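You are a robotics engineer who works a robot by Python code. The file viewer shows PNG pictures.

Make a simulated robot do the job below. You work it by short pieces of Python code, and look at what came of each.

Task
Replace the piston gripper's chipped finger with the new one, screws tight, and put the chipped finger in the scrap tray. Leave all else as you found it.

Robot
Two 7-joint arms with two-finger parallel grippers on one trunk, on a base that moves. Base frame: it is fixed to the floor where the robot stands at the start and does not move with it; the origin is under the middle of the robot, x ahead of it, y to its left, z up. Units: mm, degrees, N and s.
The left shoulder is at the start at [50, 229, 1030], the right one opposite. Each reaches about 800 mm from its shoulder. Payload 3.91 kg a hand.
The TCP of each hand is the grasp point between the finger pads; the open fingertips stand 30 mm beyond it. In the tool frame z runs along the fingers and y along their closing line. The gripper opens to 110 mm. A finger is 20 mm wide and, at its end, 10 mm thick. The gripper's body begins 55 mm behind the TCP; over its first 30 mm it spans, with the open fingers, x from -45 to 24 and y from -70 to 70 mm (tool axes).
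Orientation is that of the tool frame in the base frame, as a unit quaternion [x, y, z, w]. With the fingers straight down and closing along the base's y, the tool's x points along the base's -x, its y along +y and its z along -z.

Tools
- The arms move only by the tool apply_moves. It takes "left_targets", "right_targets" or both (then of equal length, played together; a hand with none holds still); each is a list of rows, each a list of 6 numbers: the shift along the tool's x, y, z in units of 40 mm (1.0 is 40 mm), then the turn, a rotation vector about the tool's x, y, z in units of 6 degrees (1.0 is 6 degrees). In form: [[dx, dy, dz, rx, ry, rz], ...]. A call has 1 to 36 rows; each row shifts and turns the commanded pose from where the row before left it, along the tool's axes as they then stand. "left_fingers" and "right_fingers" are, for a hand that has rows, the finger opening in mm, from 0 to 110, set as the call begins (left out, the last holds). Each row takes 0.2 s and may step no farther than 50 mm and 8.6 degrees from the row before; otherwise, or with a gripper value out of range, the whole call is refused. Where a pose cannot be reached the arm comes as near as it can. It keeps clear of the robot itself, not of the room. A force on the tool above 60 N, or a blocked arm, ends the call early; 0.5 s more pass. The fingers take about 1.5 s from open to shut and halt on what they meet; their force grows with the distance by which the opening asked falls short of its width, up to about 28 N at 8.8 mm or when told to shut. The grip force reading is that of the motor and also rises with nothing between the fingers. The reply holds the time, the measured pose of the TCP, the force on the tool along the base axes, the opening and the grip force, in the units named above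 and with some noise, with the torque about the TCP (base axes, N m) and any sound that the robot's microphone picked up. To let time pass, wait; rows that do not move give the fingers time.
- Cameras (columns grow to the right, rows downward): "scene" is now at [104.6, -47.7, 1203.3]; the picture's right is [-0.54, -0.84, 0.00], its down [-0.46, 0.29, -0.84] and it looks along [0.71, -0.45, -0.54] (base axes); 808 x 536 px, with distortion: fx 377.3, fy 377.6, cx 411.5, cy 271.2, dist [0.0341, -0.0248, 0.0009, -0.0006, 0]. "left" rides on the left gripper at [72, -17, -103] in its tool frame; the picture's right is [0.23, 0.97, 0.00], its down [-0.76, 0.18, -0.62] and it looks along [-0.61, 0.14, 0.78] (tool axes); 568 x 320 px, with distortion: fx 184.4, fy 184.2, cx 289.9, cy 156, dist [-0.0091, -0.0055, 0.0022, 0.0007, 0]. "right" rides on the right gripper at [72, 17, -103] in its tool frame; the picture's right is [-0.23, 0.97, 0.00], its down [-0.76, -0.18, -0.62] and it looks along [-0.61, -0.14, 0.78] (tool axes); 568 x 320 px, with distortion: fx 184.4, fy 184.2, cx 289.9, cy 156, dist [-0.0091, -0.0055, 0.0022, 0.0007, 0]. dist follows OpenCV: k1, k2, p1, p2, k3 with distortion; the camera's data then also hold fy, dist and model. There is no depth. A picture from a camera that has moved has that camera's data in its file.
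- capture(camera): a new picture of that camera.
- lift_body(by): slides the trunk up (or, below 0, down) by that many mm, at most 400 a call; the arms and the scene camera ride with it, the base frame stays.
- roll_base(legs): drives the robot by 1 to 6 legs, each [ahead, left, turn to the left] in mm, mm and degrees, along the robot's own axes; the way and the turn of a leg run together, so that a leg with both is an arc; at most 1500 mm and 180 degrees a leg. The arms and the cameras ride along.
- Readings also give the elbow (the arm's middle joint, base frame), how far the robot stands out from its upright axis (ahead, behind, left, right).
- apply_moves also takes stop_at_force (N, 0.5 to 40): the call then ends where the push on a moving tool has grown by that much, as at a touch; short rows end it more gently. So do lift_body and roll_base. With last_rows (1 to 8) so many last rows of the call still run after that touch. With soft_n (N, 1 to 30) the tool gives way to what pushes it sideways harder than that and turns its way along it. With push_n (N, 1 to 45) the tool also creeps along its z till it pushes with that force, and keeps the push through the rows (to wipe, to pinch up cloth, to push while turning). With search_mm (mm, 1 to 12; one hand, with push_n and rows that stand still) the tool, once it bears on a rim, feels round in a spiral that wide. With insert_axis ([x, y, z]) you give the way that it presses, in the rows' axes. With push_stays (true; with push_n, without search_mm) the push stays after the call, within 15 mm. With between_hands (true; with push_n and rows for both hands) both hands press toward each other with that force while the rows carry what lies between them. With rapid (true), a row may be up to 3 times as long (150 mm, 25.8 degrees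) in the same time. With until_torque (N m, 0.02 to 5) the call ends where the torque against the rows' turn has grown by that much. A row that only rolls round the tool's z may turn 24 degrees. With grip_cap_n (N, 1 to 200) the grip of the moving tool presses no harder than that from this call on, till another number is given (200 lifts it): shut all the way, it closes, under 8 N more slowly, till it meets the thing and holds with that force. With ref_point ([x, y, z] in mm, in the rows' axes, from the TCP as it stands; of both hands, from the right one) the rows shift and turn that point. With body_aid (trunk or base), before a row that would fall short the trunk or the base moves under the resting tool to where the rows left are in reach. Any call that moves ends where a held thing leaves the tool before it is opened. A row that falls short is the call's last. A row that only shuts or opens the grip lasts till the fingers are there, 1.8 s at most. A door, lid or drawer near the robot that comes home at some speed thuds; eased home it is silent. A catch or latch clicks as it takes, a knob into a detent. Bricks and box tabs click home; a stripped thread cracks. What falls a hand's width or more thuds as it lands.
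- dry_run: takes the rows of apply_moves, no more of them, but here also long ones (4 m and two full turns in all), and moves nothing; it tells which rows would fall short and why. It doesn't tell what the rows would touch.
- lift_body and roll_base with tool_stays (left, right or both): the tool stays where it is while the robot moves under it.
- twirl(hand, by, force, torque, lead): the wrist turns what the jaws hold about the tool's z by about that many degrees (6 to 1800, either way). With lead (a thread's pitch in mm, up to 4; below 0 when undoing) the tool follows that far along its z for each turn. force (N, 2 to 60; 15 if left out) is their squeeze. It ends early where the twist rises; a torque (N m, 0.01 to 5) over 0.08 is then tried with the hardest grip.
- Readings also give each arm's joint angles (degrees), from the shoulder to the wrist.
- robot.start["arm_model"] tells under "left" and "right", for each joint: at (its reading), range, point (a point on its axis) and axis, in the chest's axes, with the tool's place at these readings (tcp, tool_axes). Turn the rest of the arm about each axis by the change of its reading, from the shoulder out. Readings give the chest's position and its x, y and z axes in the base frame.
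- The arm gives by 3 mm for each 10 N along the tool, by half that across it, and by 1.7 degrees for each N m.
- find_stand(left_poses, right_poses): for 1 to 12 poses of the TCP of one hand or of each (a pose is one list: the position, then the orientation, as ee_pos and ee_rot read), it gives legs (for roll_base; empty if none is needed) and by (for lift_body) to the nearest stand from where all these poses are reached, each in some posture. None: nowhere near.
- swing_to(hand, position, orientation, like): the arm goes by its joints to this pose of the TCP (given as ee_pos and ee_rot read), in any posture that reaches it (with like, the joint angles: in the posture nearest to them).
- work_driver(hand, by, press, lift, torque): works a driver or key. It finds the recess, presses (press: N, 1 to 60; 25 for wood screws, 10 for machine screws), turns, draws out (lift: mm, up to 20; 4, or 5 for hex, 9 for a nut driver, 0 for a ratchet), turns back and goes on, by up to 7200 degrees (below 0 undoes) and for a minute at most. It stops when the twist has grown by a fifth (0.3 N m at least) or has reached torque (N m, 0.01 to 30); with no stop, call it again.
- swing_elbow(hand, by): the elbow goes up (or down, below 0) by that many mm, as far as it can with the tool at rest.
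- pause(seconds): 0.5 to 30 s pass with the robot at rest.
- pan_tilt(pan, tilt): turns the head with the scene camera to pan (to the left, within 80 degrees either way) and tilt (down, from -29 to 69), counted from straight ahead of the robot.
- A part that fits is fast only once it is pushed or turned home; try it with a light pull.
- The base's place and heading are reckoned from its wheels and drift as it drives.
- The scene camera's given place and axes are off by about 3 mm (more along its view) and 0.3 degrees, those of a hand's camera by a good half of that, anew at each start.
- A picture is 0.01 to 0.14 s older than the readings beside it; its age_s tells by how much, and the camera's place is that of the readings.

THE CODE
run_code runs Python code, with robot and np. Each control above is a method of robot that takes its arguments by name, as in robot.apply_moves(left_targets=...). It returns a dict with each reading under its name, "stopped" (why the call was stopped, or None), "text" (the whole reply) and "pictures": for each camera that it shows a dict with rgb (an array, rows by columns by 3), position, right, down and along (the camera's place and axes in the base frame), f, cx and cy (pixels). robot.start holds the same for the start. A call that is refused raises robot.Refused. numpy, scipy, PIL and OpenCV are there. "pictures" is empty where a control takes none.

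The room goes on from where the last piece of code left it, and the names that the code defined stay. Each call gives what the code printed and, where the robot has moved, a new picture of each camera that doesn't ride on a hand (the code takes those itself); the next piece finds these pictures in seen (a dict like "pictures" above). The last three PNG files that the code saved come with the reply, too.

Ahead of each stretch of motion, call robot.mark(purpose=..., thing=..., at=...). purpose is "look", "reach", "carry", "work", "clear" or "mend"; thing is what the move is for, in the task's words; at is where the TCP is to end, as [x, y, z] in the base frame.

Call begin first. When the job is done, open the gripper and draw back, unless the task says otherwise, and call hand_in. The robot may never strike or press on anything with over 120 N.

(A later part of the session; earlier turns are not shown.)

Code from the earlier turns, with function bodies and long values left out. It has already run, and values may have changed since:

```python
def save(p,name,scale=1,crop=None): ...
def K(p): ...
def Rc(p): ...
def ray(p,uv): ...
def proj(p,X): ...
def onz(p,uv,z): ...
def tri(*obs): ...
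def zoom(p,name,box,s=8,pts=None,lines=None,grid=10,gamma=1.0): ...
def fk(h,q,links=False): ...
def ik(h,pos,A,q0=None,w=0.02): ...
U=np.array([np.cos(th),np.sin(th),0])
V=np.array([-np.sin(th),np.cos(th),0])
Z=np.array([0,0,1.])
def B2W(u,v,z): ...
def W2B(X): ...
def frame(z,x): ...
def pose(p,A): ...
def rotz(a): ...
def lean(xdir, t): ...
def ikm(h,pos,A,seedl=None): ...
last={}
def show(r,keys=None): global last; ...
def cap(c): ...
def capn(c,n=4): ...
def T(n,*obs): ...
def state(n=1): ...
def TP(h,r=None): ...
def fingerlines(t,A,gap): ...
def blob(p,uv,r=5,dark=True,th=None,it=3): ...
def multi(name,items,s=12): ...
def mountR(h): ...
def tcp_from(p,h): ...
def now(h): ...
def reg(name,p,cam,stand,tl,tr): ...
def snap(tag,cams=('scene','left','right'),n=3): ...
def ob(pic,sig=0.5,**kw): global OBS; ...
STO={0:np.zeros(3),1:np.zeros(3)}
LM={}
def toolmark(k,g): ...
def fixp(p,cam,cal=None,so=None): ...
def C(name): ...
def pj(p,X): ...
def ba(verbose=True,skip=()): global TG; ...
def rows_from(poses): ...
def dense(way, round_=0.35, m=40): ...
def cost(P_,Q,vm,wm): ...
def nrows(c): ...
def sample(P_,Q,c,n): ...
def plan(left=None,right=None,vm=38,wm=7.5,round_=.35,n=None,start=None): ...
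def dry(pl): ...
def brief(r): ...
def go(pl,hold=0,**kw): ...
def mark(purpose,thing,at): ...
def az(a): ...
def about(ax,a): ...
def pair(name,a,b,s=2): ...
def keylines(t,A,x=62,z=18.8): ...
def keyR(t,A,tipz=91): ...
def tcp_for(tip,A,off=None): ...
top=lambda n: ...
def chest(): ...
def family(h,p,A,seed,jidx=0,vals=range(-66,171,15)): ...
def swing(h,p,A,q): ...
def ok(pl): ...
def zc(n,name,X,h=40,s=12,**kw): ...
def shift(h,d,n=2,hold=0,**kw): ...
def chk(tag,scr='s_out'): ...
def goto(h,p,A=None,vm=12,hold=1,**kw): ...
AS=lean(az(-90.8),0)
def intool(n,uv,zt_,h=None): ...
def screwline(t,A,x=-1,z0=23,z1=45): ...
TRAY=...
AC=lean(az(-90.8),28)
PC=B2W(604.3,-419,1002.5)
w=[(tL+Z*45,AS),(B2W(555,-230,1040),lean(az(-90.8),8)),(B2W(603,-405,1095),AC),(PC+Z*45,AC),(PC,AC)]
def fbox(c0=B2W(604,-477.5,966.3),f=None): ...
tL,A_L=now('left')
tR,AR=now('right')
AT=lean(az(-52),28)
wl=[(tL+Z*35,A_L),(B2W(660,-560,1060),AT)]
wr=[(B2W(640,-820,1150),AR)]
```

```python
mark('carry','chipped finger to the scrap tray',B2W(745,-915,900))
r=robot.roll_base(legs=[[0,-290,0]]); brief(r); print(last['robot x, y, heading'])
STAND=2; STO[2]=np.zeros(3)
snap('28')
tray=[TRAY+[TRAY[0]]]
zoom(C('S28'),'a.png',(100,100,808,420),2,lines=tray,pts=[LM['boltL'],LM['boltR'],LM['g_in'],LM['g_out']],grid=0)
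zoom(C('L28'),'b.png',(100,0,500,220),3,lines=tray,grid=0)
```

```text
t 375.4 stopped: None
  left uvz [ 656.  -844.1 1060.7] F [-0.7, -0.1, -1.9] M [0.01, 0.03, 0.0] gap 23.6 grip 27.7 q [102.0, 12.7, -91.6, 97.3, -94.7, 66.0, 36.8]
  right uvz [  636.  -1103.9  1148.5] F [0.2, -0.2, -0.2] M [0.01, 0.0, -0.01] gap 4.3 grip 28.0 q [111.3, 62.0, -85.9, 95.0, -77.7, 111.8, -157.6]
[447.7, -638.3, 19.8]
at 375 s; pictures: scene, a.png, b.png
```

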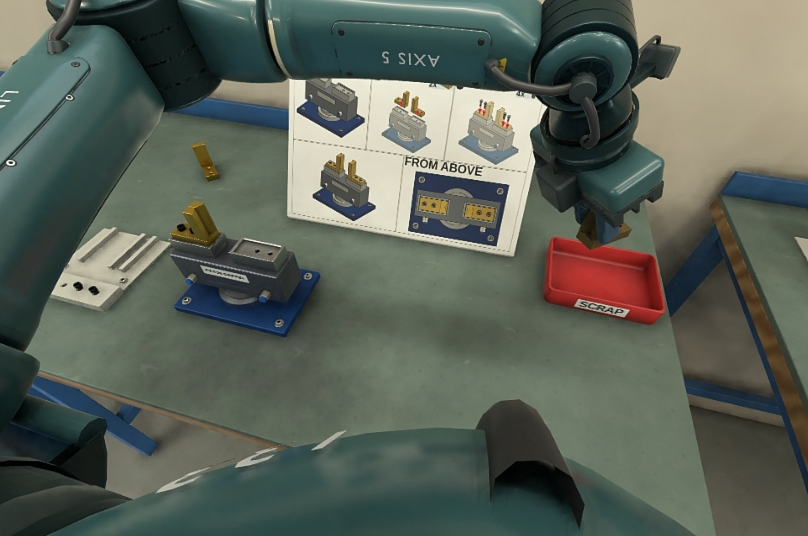

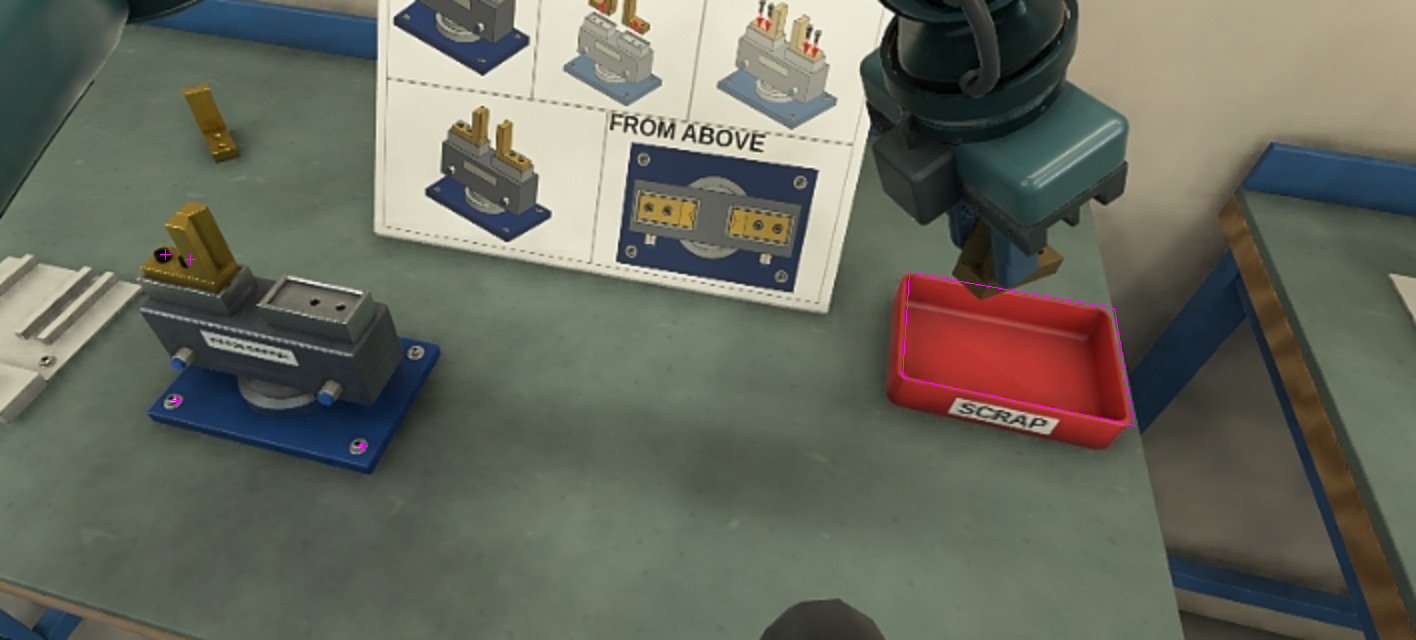

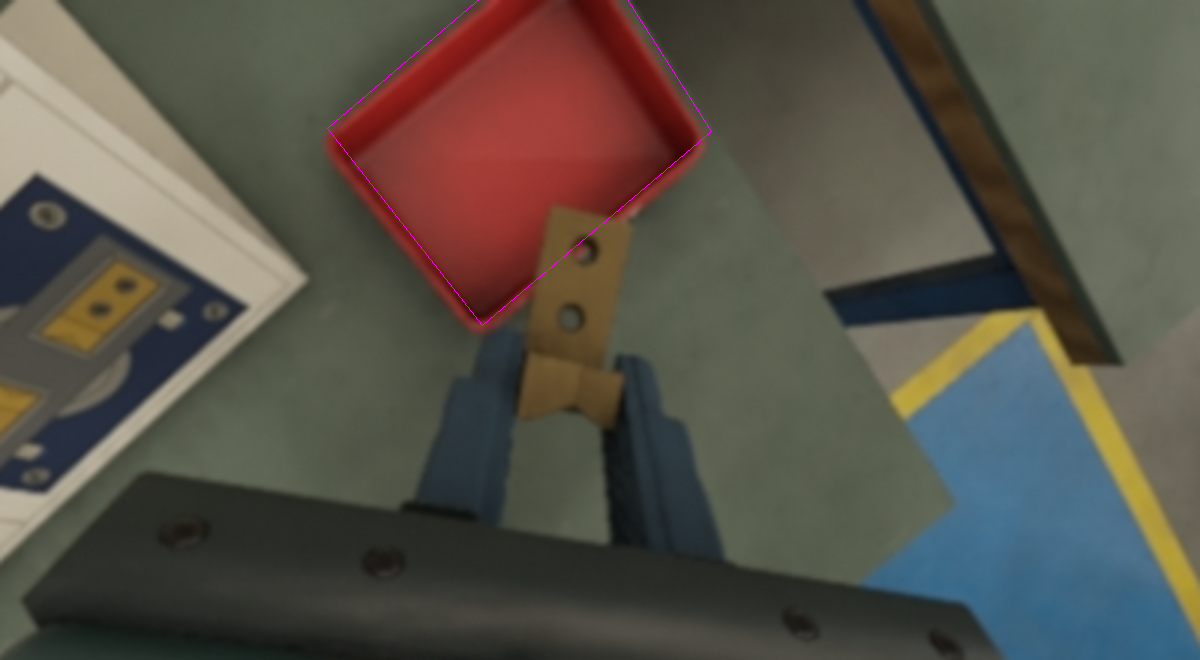

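```python
PT=B2W(735,-904,912)
mark('carry','chipped finger to the scrap tray',PT-10*Z)
r=go(ok(plan(left=[(B2W(730,-900,975),AT),(PT,AT)],vm=28)))
r=shift('left',-Z*18,n=6,stop_at_force=3)
snap('29',('scene','left'))
zoom(C('L29'),'b.png',(100,0,500,220),3,lines=tray,grid=0)
```

```text
t 377.7 stopped: None
  ! left joints allow a turn about the tool's z of: [190.0, -150.0]
  left uvz [ 734.4 -903.   913.6] F [0.7, 0.4, -2.6] M [-0.01, 0.05, -0.01] gap 23.6 grip 27.7 q [85.1, -3.2, -99.4, 66.1, -101.5, 53.1, 22.9]
  right uvz [  637.  -1102.6  1149.7] F [0.0, 0.2, 0.1] M [0.01, -0.03, 0.0] gap 4.3 grip 28.0 q [111.3, 62.0, -85.9, 95.0, -77.7, 111.8, -157.6]
t 379.6 stopped: stopped in row 6 (left hand): the force on the tool changed by as much as was asked; the commanded pose now lies on the row's line, as far along as the tool got
  ! left joints allow a turn about the tool's z of: [190.0, -170.0]
  ! stopped in row 6 (left hand): the force on the tool changed by as much as was asked; the commanded pose now lies on the row's line, as far along as the tool got
  left uvz [ 735.6 -904.2  900.3] F [0.4, -0.3, -2.2] M [0.0, 0.02, -0.04] gap 23.6 grip 28.2 q [83.9, -3.7, -100.0, 65.0, -102.2, 52.1, 22.7]
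  right uvz [  637.  -1102.7  1149.7] F [0.1, -0.4, 0.5] M [-0.02, 0.0, 0.03] gap 4.3 grip 28.2 q [111.3, 62.0, -85.9, 95.0, -77.7, 111.8, -157.6]
at 380 s; pictures: scene, b.png
```

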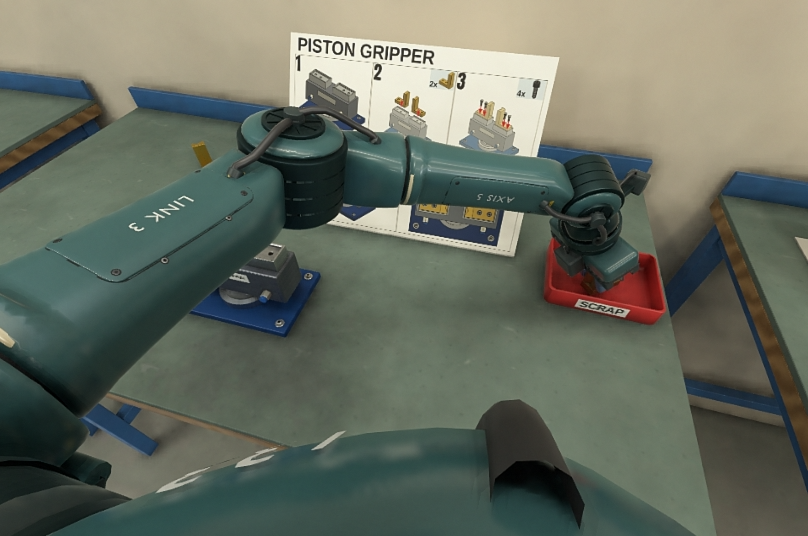

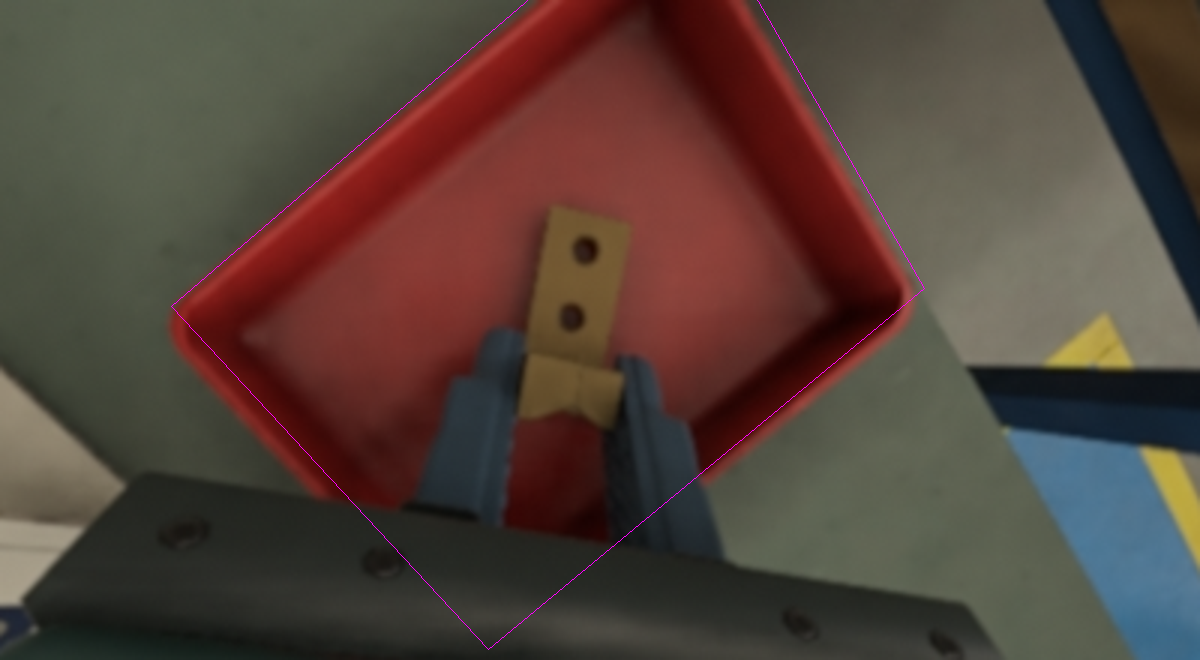

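```python
tL,A_L=now('left')
PB=B2W(640,-680,1115)
mark('clear','chipped finger',PB)
r=go({'left_targets':[[0]*6]},left_fingers=44,hold=1)
r=go(ok(plan(left=[(tL+Z*70-A_L[:,2]*15,A_L),(PB,lean(az(-90),0))],vm=34)))
snap('30',('scene',))
zoom(C('S30'),'a.png',(520,210,690,340),6,grid=0)
mark('reach','new finger',B2W(885,-143,905))
r=robot.roll_base(legs=[[25,290,0]]); brief(r); print(last['robot x, y, heading'],last['chest position'])
STAND=3; STO[3]=np.zeros(3)
snap('31')
allp=[LM[k] for k in ('boltL','boltR','g_in','g_out','h1','h2','rc1','rc2','rp1','rp2')]
zoom(C('S31'),'b.png',(160,140,520,420),4,pts=allp,grid=20)
zoom(C('L31'),'c.png',(0,0,568,200),2,pts=allp,grid=0)
```

```text
t 380.3 stopped: None
  ! left joints allow a turn about the tool's z of: [190.0, -170.0]
  left uvz [ 735.7 -904.3  900.4] F [0.1, 0.5, 0.6] M [0.01, 0.01, 0.01] gap 43.7 grip 0.0 q [83.9, -3.7, -100.0, 65.0, -102.1, 52.1, 22.7]
  right uvz [  636.8 -1102.6  1149.8] F [-0.2, -0.2, 0.1] M [0.0, -0.04, -0.01] gap 4.3 grip 28.2 q [111.3, 62.0, -85.9, 95.0, -77.7, 111.8, -157.6]
t 383.4 stopped: None
  ! left joints allow a turn about the tool's z of: [150.0, -220.0]
  left uvz [ 639.7 -680.2 1115.3] F [0.4, 0.1, -0.7] M [0.01, 0.03, -0.01] gap 43.7 grip 0.1 q [107.8, 26.2, -87.1, 95.7, -72.8, 98.8, -18.5]
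  right uvz [  636.9 -1102.7  1149.8] F [0.3, 0.4, 0.0] M [-0.03, 0.01, -0.01] gap 4.3 grip 28.5 q [111.3, 62.0, -85.9, 95.0, -77.7, 111.8, -157.6]
t 386.6 stopped: None
  left uvz [ 665.3 -385.4 1115.3] F [-0.4, -1.1, -0.6] M [0.0, 0.03, -0.02] gap 43.7 grip 0.1 q [107.8, 26.2, -87.1, 95.5, -72.8, 98.8, -18.5]
  right uvz [ 665.4 -807.  1150.1] F [0.1, -0.2, 0.5] M [0.0, 0.01, 0.0] gap 4.3 grip 28.0 q [111.3, 62.0, -85.9, 95.0, -77.7, 111.8, -157.6]
[370.2, -352.5, 19.9] [372.2, -349.6, 1163.9]
at 387 s; pictures: scene, a.png, b.png, c.png
```

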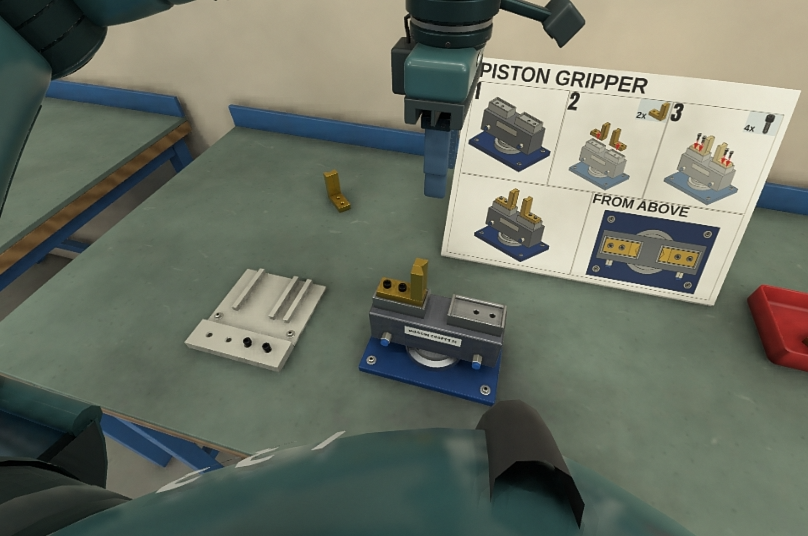

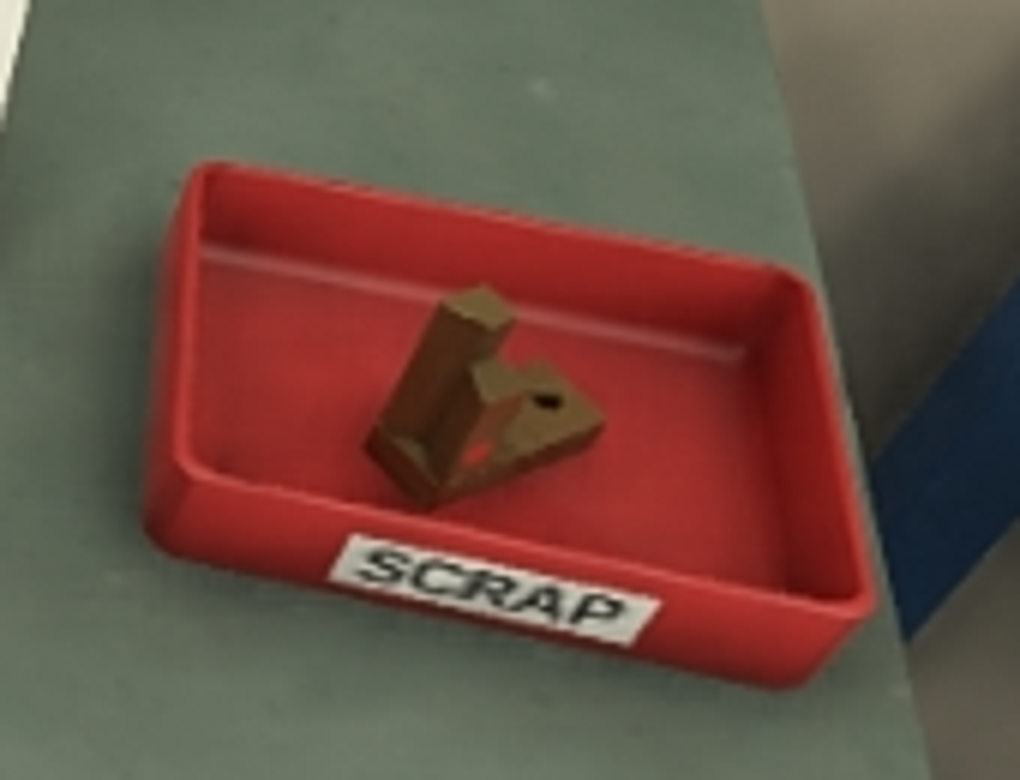

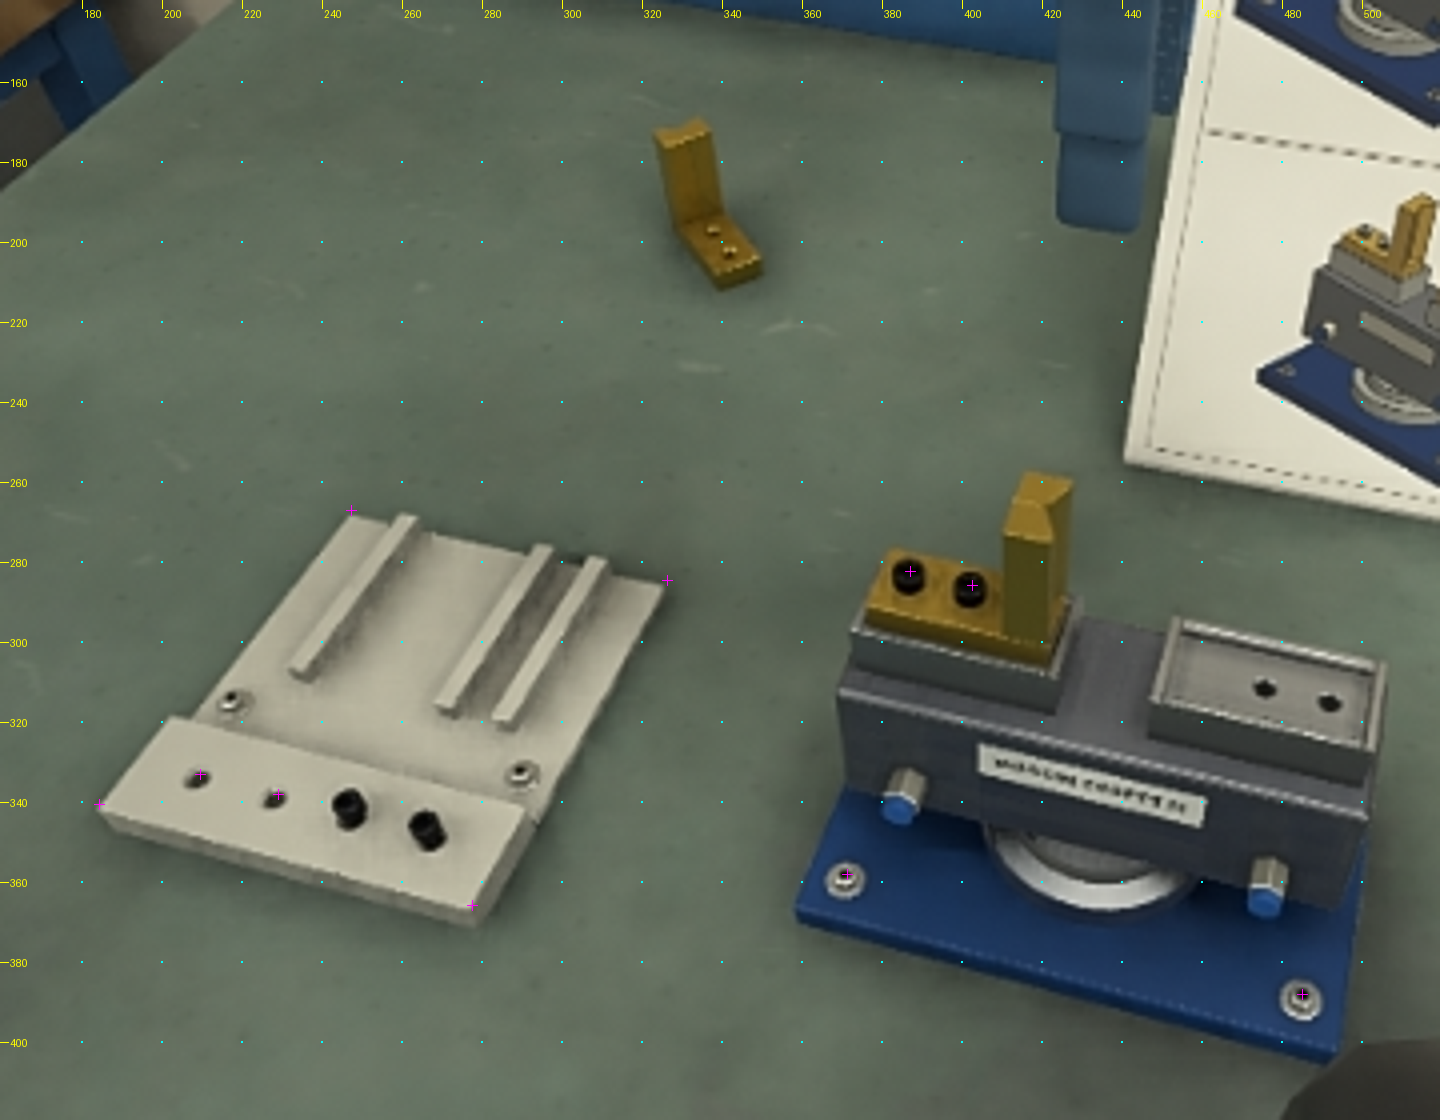

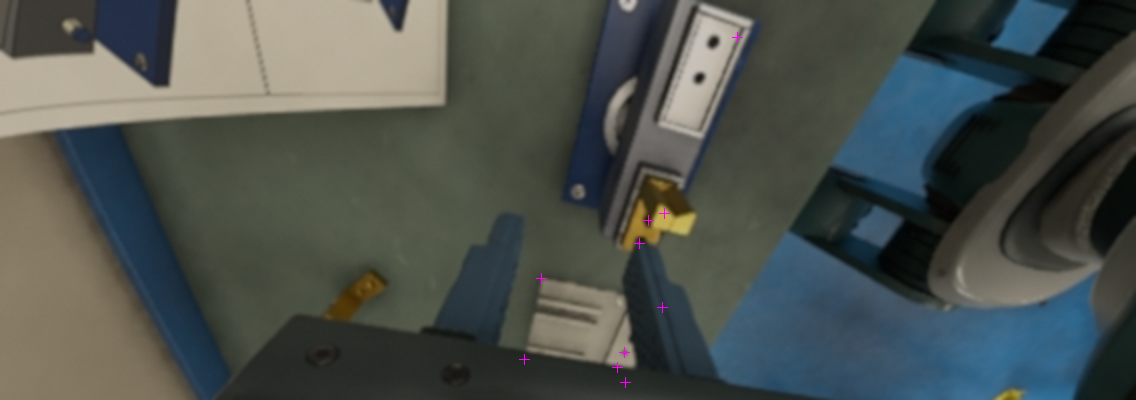

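```python
multi('a.png',[(C('S31'),uv,9,.8) for uv in [(208.6,334),(228,339),(184,342),(277.5,366.5),(247,268),(326,285),(371,359.5),(484.7,389.3),(386.5,283.5),(402,286.8),(475.8,311.3),(492,315)]],18)
zoom(C('L31'),'b.png',(270,0,390,130),9,gamma=.8)
zoom(C('S31'),'c.png',(315,160,360,220),16,gamma=.8)
```

```text
at 387 s; pictures: a.png, b.png, c.png
```

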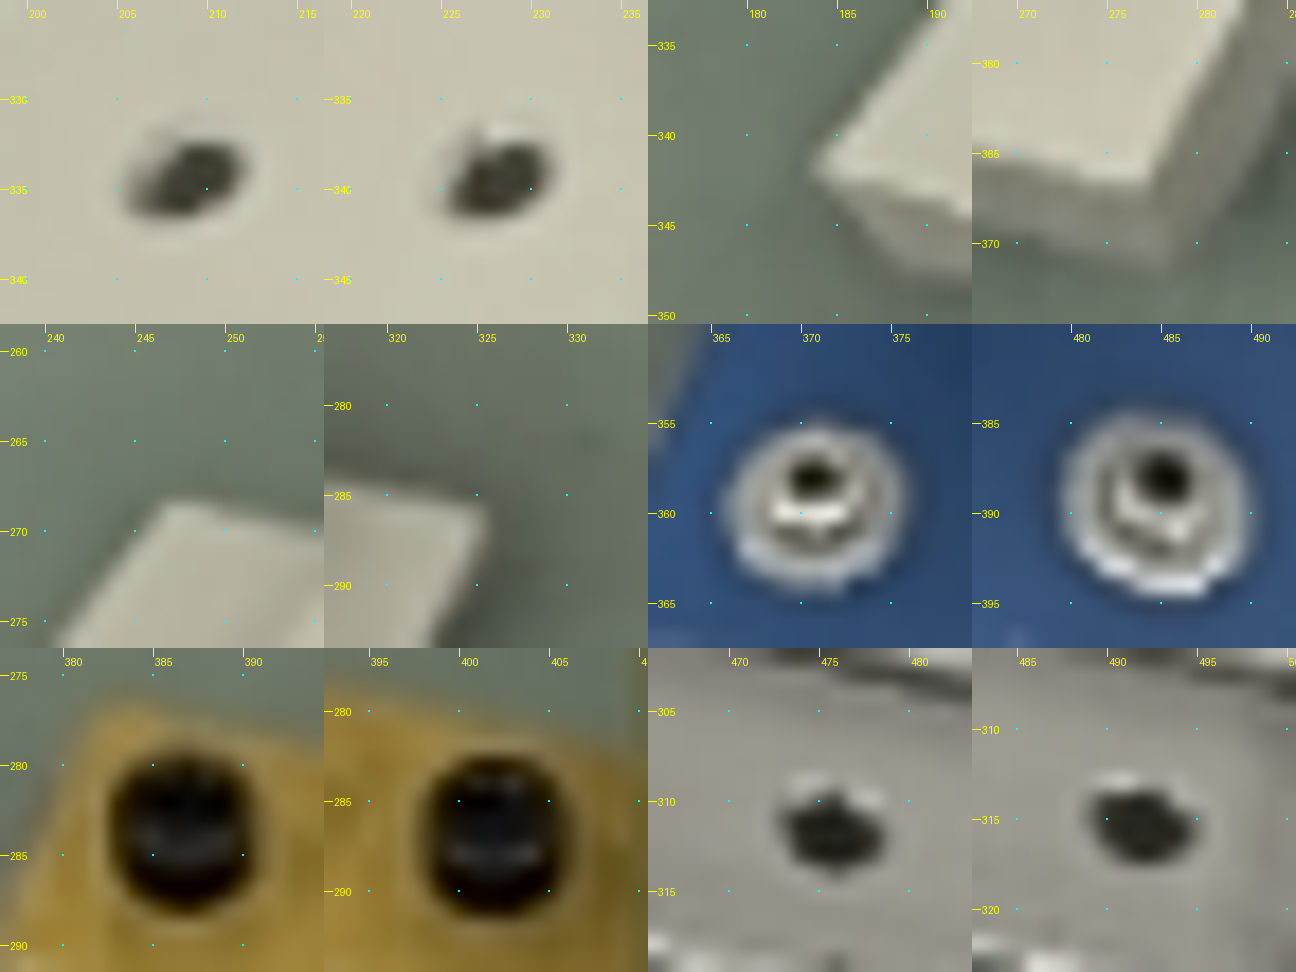

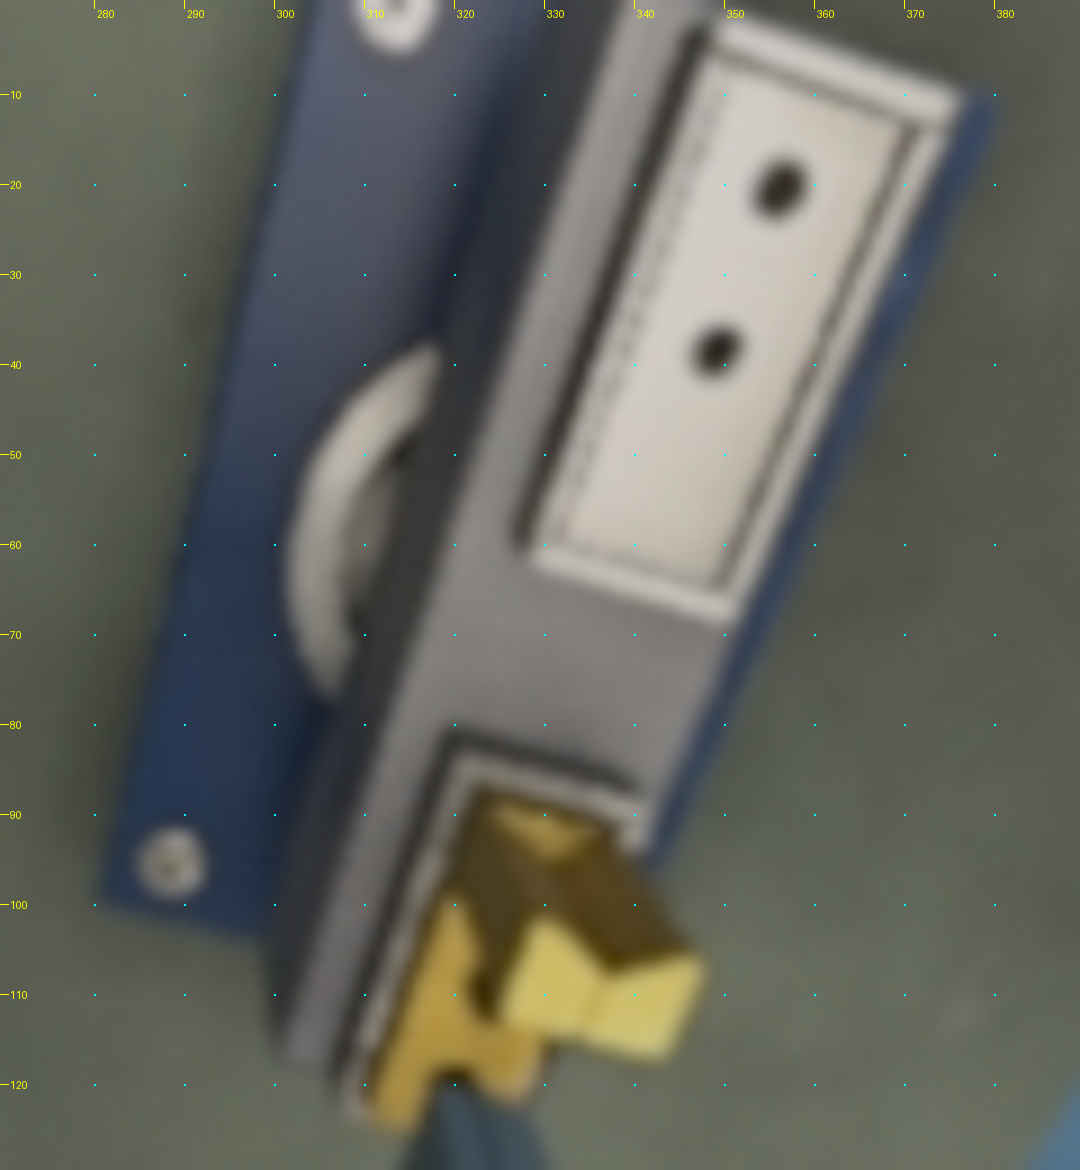

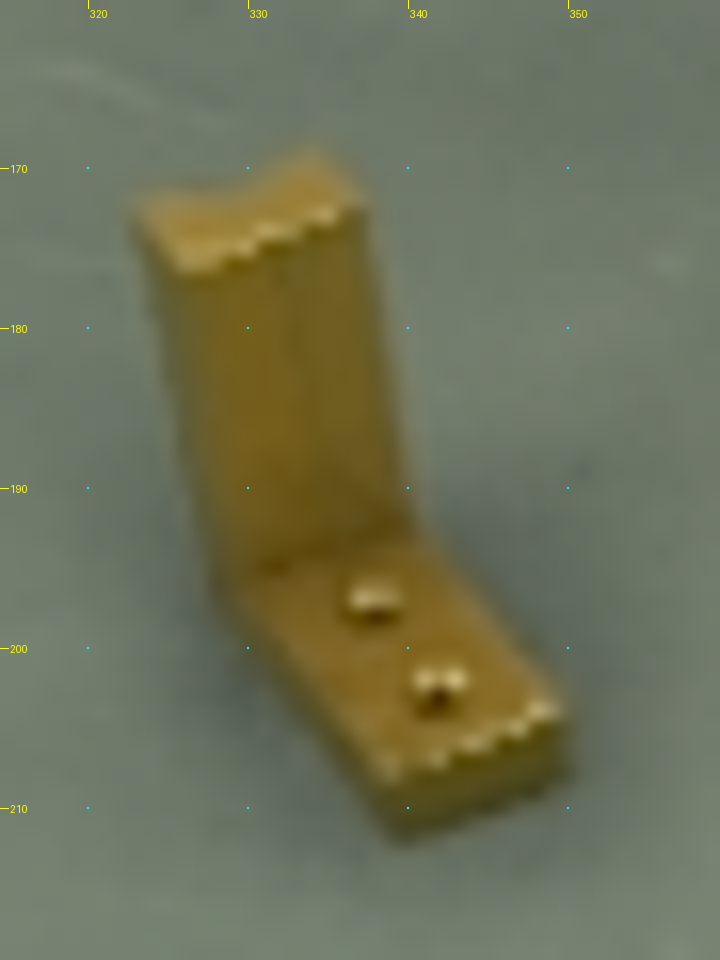

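```python
ob('S31',h1=(208.6,334.2),h2=(228,339.2),rc1=(183.6,342),rc2=(277.3,366.6),rp1=(246.7,268.2),rp2=(325.8,285.7),boltL=(370.8,359.5),boltR=(484.7,389.4),g_out=(386.7,283.8),g_in=(402.1,286.9),t_in=(475.7,311.3),t_out=(491.8,315.1),n_in=(337.8,197.2),n_out=(341.8,202.6),n_cL=(338.6,208),n_cR=(349.7,203.6))
ob('L31',t_in=(349.2,38.6),t_out=(356.1,20.5))
ob('S27',t_in=(468.8,293.4),t_out=(484.4,296.9))
ob('S0',n_in=(57.5,264.8),n_out=(70.2,263.6),n_cL=(73.2,267.2),n_cR=(80.5,259.7))
ob('S2',n_in=(335.2,187.8),n_out=(339.6,192.8),n_cL=(335.8,197.6),n_cR=(347.3,194))
REF=3; STO[1]=np.zeros(3)
ba(['h1','h2','h3','h4','t_in','t_out','s_in','s_out','n_in','n_out','n_cL','n_cR','tip','short','fo1','g_in','g_out'])
c,Rb=chest(); print(W2B(c))
fd=LM['n_out']-LM['n_in']; fd[2]=0; fd/=np.linalg.norm(fd); print('foot az',np.degrees(np.arctan2(fd@V,fd@U)))
for t_ in (10,15,20,25):
    A=lean(fd,-t_); p=LM['n_in']-fd*23+Z*15-30*A[:,2]
    A2=lean(az(-91),-t_); p2=LM['t_in']+V*23+Z*50-30*A2[:,2]
    print(t_,ikm('left',Rb.T@(p-c),Rb.T@A),ikm('left',Rb.T@(p2-c),Rb.T@A2))
```

```text
rms 0.25 outl [('R1', 'gt1', [0.4, 1.8]), ('S1', 'gt1', [0.1, 1.3])]
scene [ 1.73  0.87 -2.55 -0.36  0.42 -0.02] [0.3  0.47 0.58 0.06 0.05 0.05]
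left [ 1.31  1.45 -1.51 -0.11  0.18  0.12] [0.2  0.3  0.46 0.06 0.06 0.07]
right [-1.56 -1.96  2.79 -0.05 -0.07  0.15] [0.16 0.29 0.44 0.05 0.04 0.05]
tool [ 23.39  45.45  24.97 -64.04   9.48  55.54  30.07] {0: array([-1.48,  2.68, -0.14]), 1: array([-1.82, -0.64,  0.  ]), 2: array([-0.,  0.,  0.]), 3: array([0., 0., 0.])}
fo1 [ 590.3 -477.   966.1] [0.8 0.7 1. ]
g_in [ 603.6 -358.9  970.3] [0.8 0.6 1. ]
g_out [ 603.8 -339.8  970.4] [0.8 0.6 1. ]
h1 [538.4 -97.7 862.8] [0.5 0.5 0.7]
h2 [ 538.  -127.7  862.5] [0.4 0.4 0.6]
h3 [ 537.6 -157.5  862.3] [0.5 0.4 0.6]
h4 [ 536.6 -187.7  863. ] [0.5 0.5 0.7]
n_cL [ 845.  -165.6  860.7] [1.5 1.2 1.4]
n_cR [ 862.9 -181.5  860.4] [1.6 1.3 1.5]
n_in [ 874.7 -152.3  860.7] [1.6 1.3 1.4]
n_out [ 861.1 -166.4  861.1] [1.6 1.3 1.4]
s_in [ 602.3 -448.7  969.6] [0.5 0.5 0.6]
s_out [ 602.  -467.7  969.4] [0.5 0.4 0.6]
short [ 645.2 -188.9  866.7] [0.4 0.4 1. ]
t_in [ 602.6 -448.8  954.7] [0.5 0.4 0.9]
t_out [ 602.3 -467.8  954.4] [0.5 0.4 0.9]
tip [613.2 -96.5 866.4] [0.6 0.6 0.8]
[ 228.5908527  -456.61715042 1163.9       ]
foot az -134.00079900941915
10 (array([  87.,   24., -103.,   36.,  -89.,   74., -120.]), np.float64(0.0), 34) (array([ 119.,   12., -110.,  105.,  -66.,   82.,   -7.]), np.float64(0.0), 33)
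15 (array([  87.,   27., -103.,   45.,  -96.,   72., -113.]), np.float64(0.0), 43) (array([ 120.,    8., -111.,  102.,  -65.,   85.,   -7.]), np.float64(0.0), 30)
20 (array([  87.,   29., -102.,   52., -103.,   71., -106.]), np.float64(0.0), 44) (array([ 117.,    6., -109.,   99.,  -67.,   91.,   -5.]), np.float64(0.0), 24)
25 (array([  87.,   30., -102.,   57., -110.,   71., -100.]), np.float64(0.0), 44) (array([ 119.,    1., -112.,   97.,  -65.,   93.,   -6.]), np.float64(0.0), 22)
at 387 s; pictures: none, as the robot has not moved
```

```python
fd=az(-133); AN=lean(fd,-15); PN=LM['n_in']-fd*22+Z*15-30*AN[:,2]; print(W2B(PN))
w=[(B2W(750,-215,1075),lean(az(-115),-8)),(PN+Z*55,AN)]
mark('reach','new finger',PN)
r=go(ok(plan(left=w,vm=34)),hold=1,left_fingers=46)
snap('32',('scene','left'))
tL,A_L=now('left')
nb=fbox(LM['n_in']+fd*29,fd)
zc('L32','b.png',LM['n_in']+Z*15,h=55,s=10,lines=nb,pts=[LM['n_in'],LM['n_out']],gamma=.7)
```

```text
[ 884.43226851 -141.86319963  904.68622576]
t 390.0 stopped: None
  ! left joints allow a turn about the tool's z of: [60.0, -280.0]
  left uvz [ 883.2 -139.   960.8] F [-0.3, -0.6, -1.1] M [0.0, 0.0, 0.02] gap 45.6 grip 0.0 q [90.5, 29.0, -95.8, 48.1, -99.6, 80.1, -112.2]
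  right uvz [ 665.  -806.9 1148.3] F [0.4, 0.0, 0.0] M [-0.01, -0.03, 0.02] gap 4.3 grip 28.1 q [111.3, 62.0, -85.9, 95.0, -77.7, 111.8, -157.6]
at 390 s; pictures: scene, b.png
```

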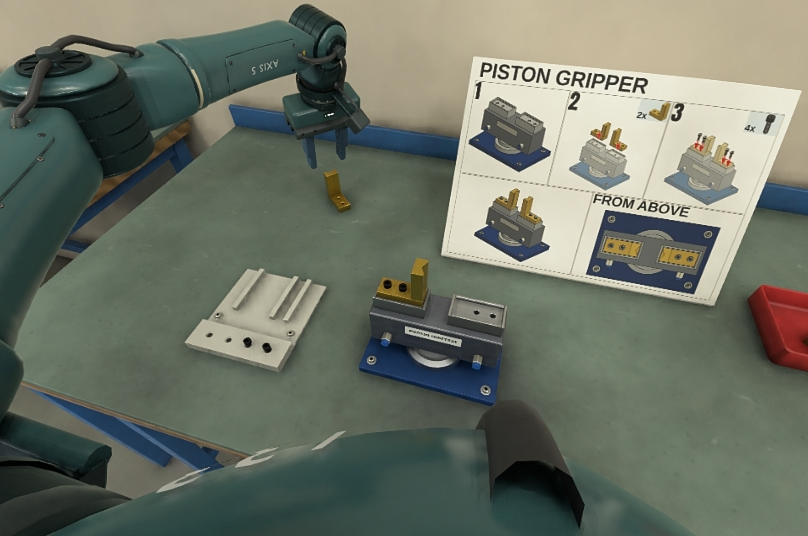

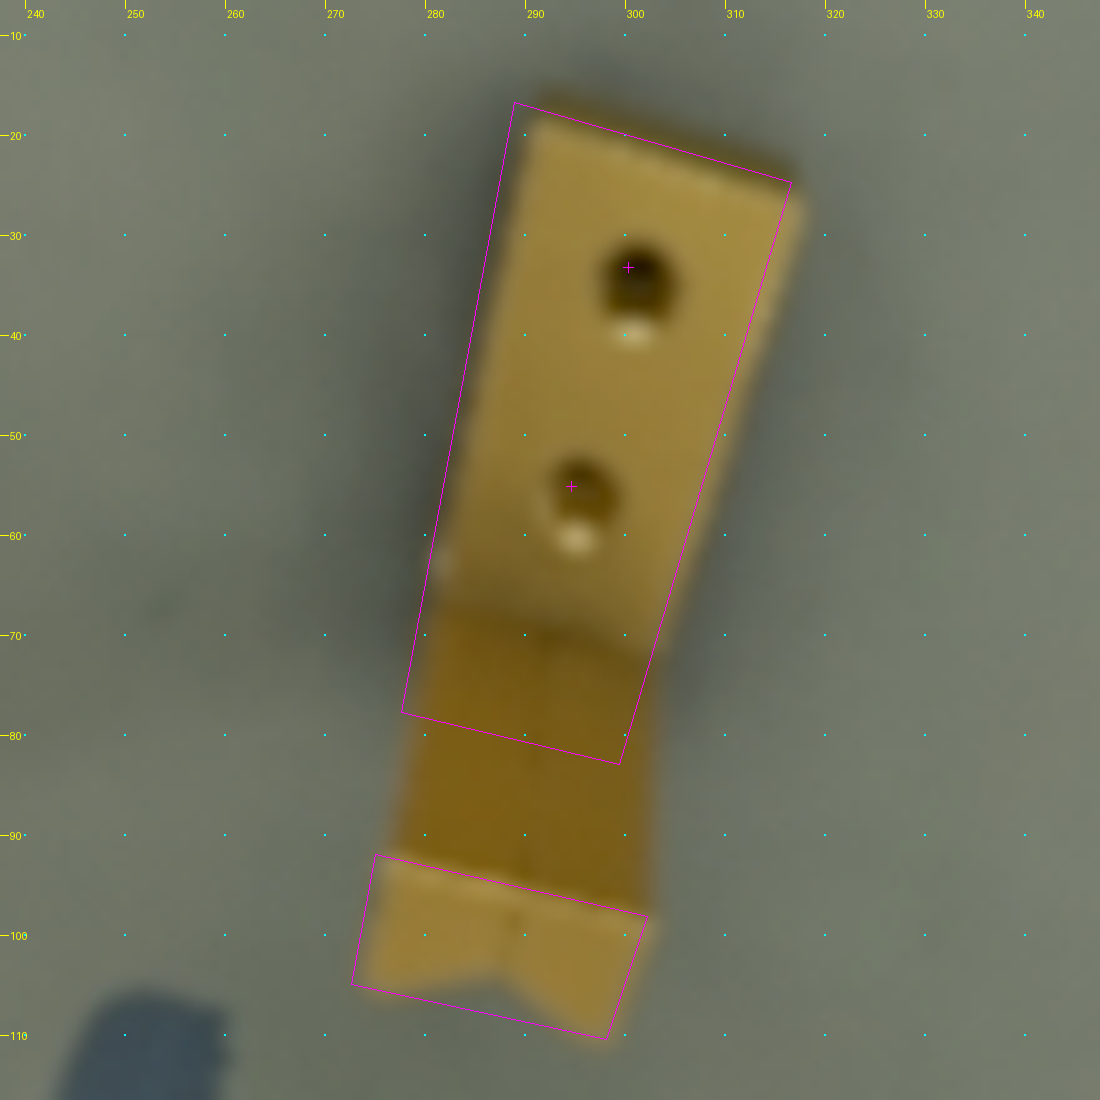

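```python
a=onz(C('L32'),(296,56.8),860.7); b=onz(C('L32'),(301.4,35.4),860.7); print(W2B(a),W2B(b))
c1=onz(C('L32'),(290.3,18.3),860.7); c2=onz(C('L32'),(318.4,26.3),860.7); print(W2B(c1),W2B(c2))
t1=onz(C('L32'),(275.8,92.3),906.5); t2=onz(C('L32'),(303.2,98.5),906.5); print(W2B(t1),W2B(t2))
d=(c1+c2)/2-(t1+t2)/2; print('az',np.degrees(np.arctan2(d@V,d@U)),np.hypot(*d[:2]))
fd=az(-133.0); AN=lean(fd,-15); PN=a-fd*22+Z*15-30*AN[:,2]; print(W2B(PN))
r=goto('left',PN,AN,vm=18,left_fingers=40)
snap('33',('left',))
zc('L33','a.png',LM['n_in']+Z*15,h=65,s=8,lines=fbox(a+fd*29,fd),gamma=.7)
r=go({'left_targets':[[0]*6]},left_fingers=0)
snap('34',('left','scene'))
G_N=now('left')
zc('L34','b.png',LM['n_in']+Z*15,h=65,s=8,lines=fbox(a+fd*29,fd),gamma=.7)
```

```text
[ 874.32605973 -150.32324573  860.7       ] [ 861.20366567 -164.29553057  860.7       ]
[ 863.31576283 -180.21701017  860.7       ] [ 845.35266686 -163.49542886  860.7       ]
[ 892.10778395 -150.22603178  906.5       ] [ 874.32539478 -133.6900397   906.5       ]
az -134.0099483303812 41.57033739166629
[ 884.03459872 -139.91211229  904.67777479]
t 391.8 stopped: None
  ! left joints allow a turn about the tool's z of: [60.0, -280.0]
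  left uvz [ 886.  -142.3  903.5] F [-0.2, -0.6, 1.1] M [-0.01, 0.0, -0.01] gap 40.1 grip 0.0 q [84.8, 26.8, -96.5, 44.1, -100.7, 74.2, -112.5]
  right uvz [ 665.  -806.9 1148.3] F [-0.1, -0.1, 0.0] M [0.01, -0.02, 0.02] gap 4.3 grip 28.0 q [111.3, 62.0, -85.9, 95.0, -77.7, 111.8, -157.6]
t 392.5 stopped: None
  ! left joints allow a turn about the tool's z of: [60.0, -280.0]
  left uvz [ 885.  -141.2  903. ] F [0.1, 0.1, -0.3] M [-0.01, 0.02, 0.01] gap 24.0 grip 28.4 q [84.8, 26.5, -96.7, 43.9, -100.9, 74.5, -112.1]
  right uvz [ 665.  -807.  1148.3] F [0.3, 0.3, 0.7] M [0.03, 0.02, -0.01] gap 4.3 grip 27.7 q [111.3, 62.0, -85.9, 95.0, -77.7, 111.8, -157.6]
at 393 s; pictures: scene, a.png, b.png
```

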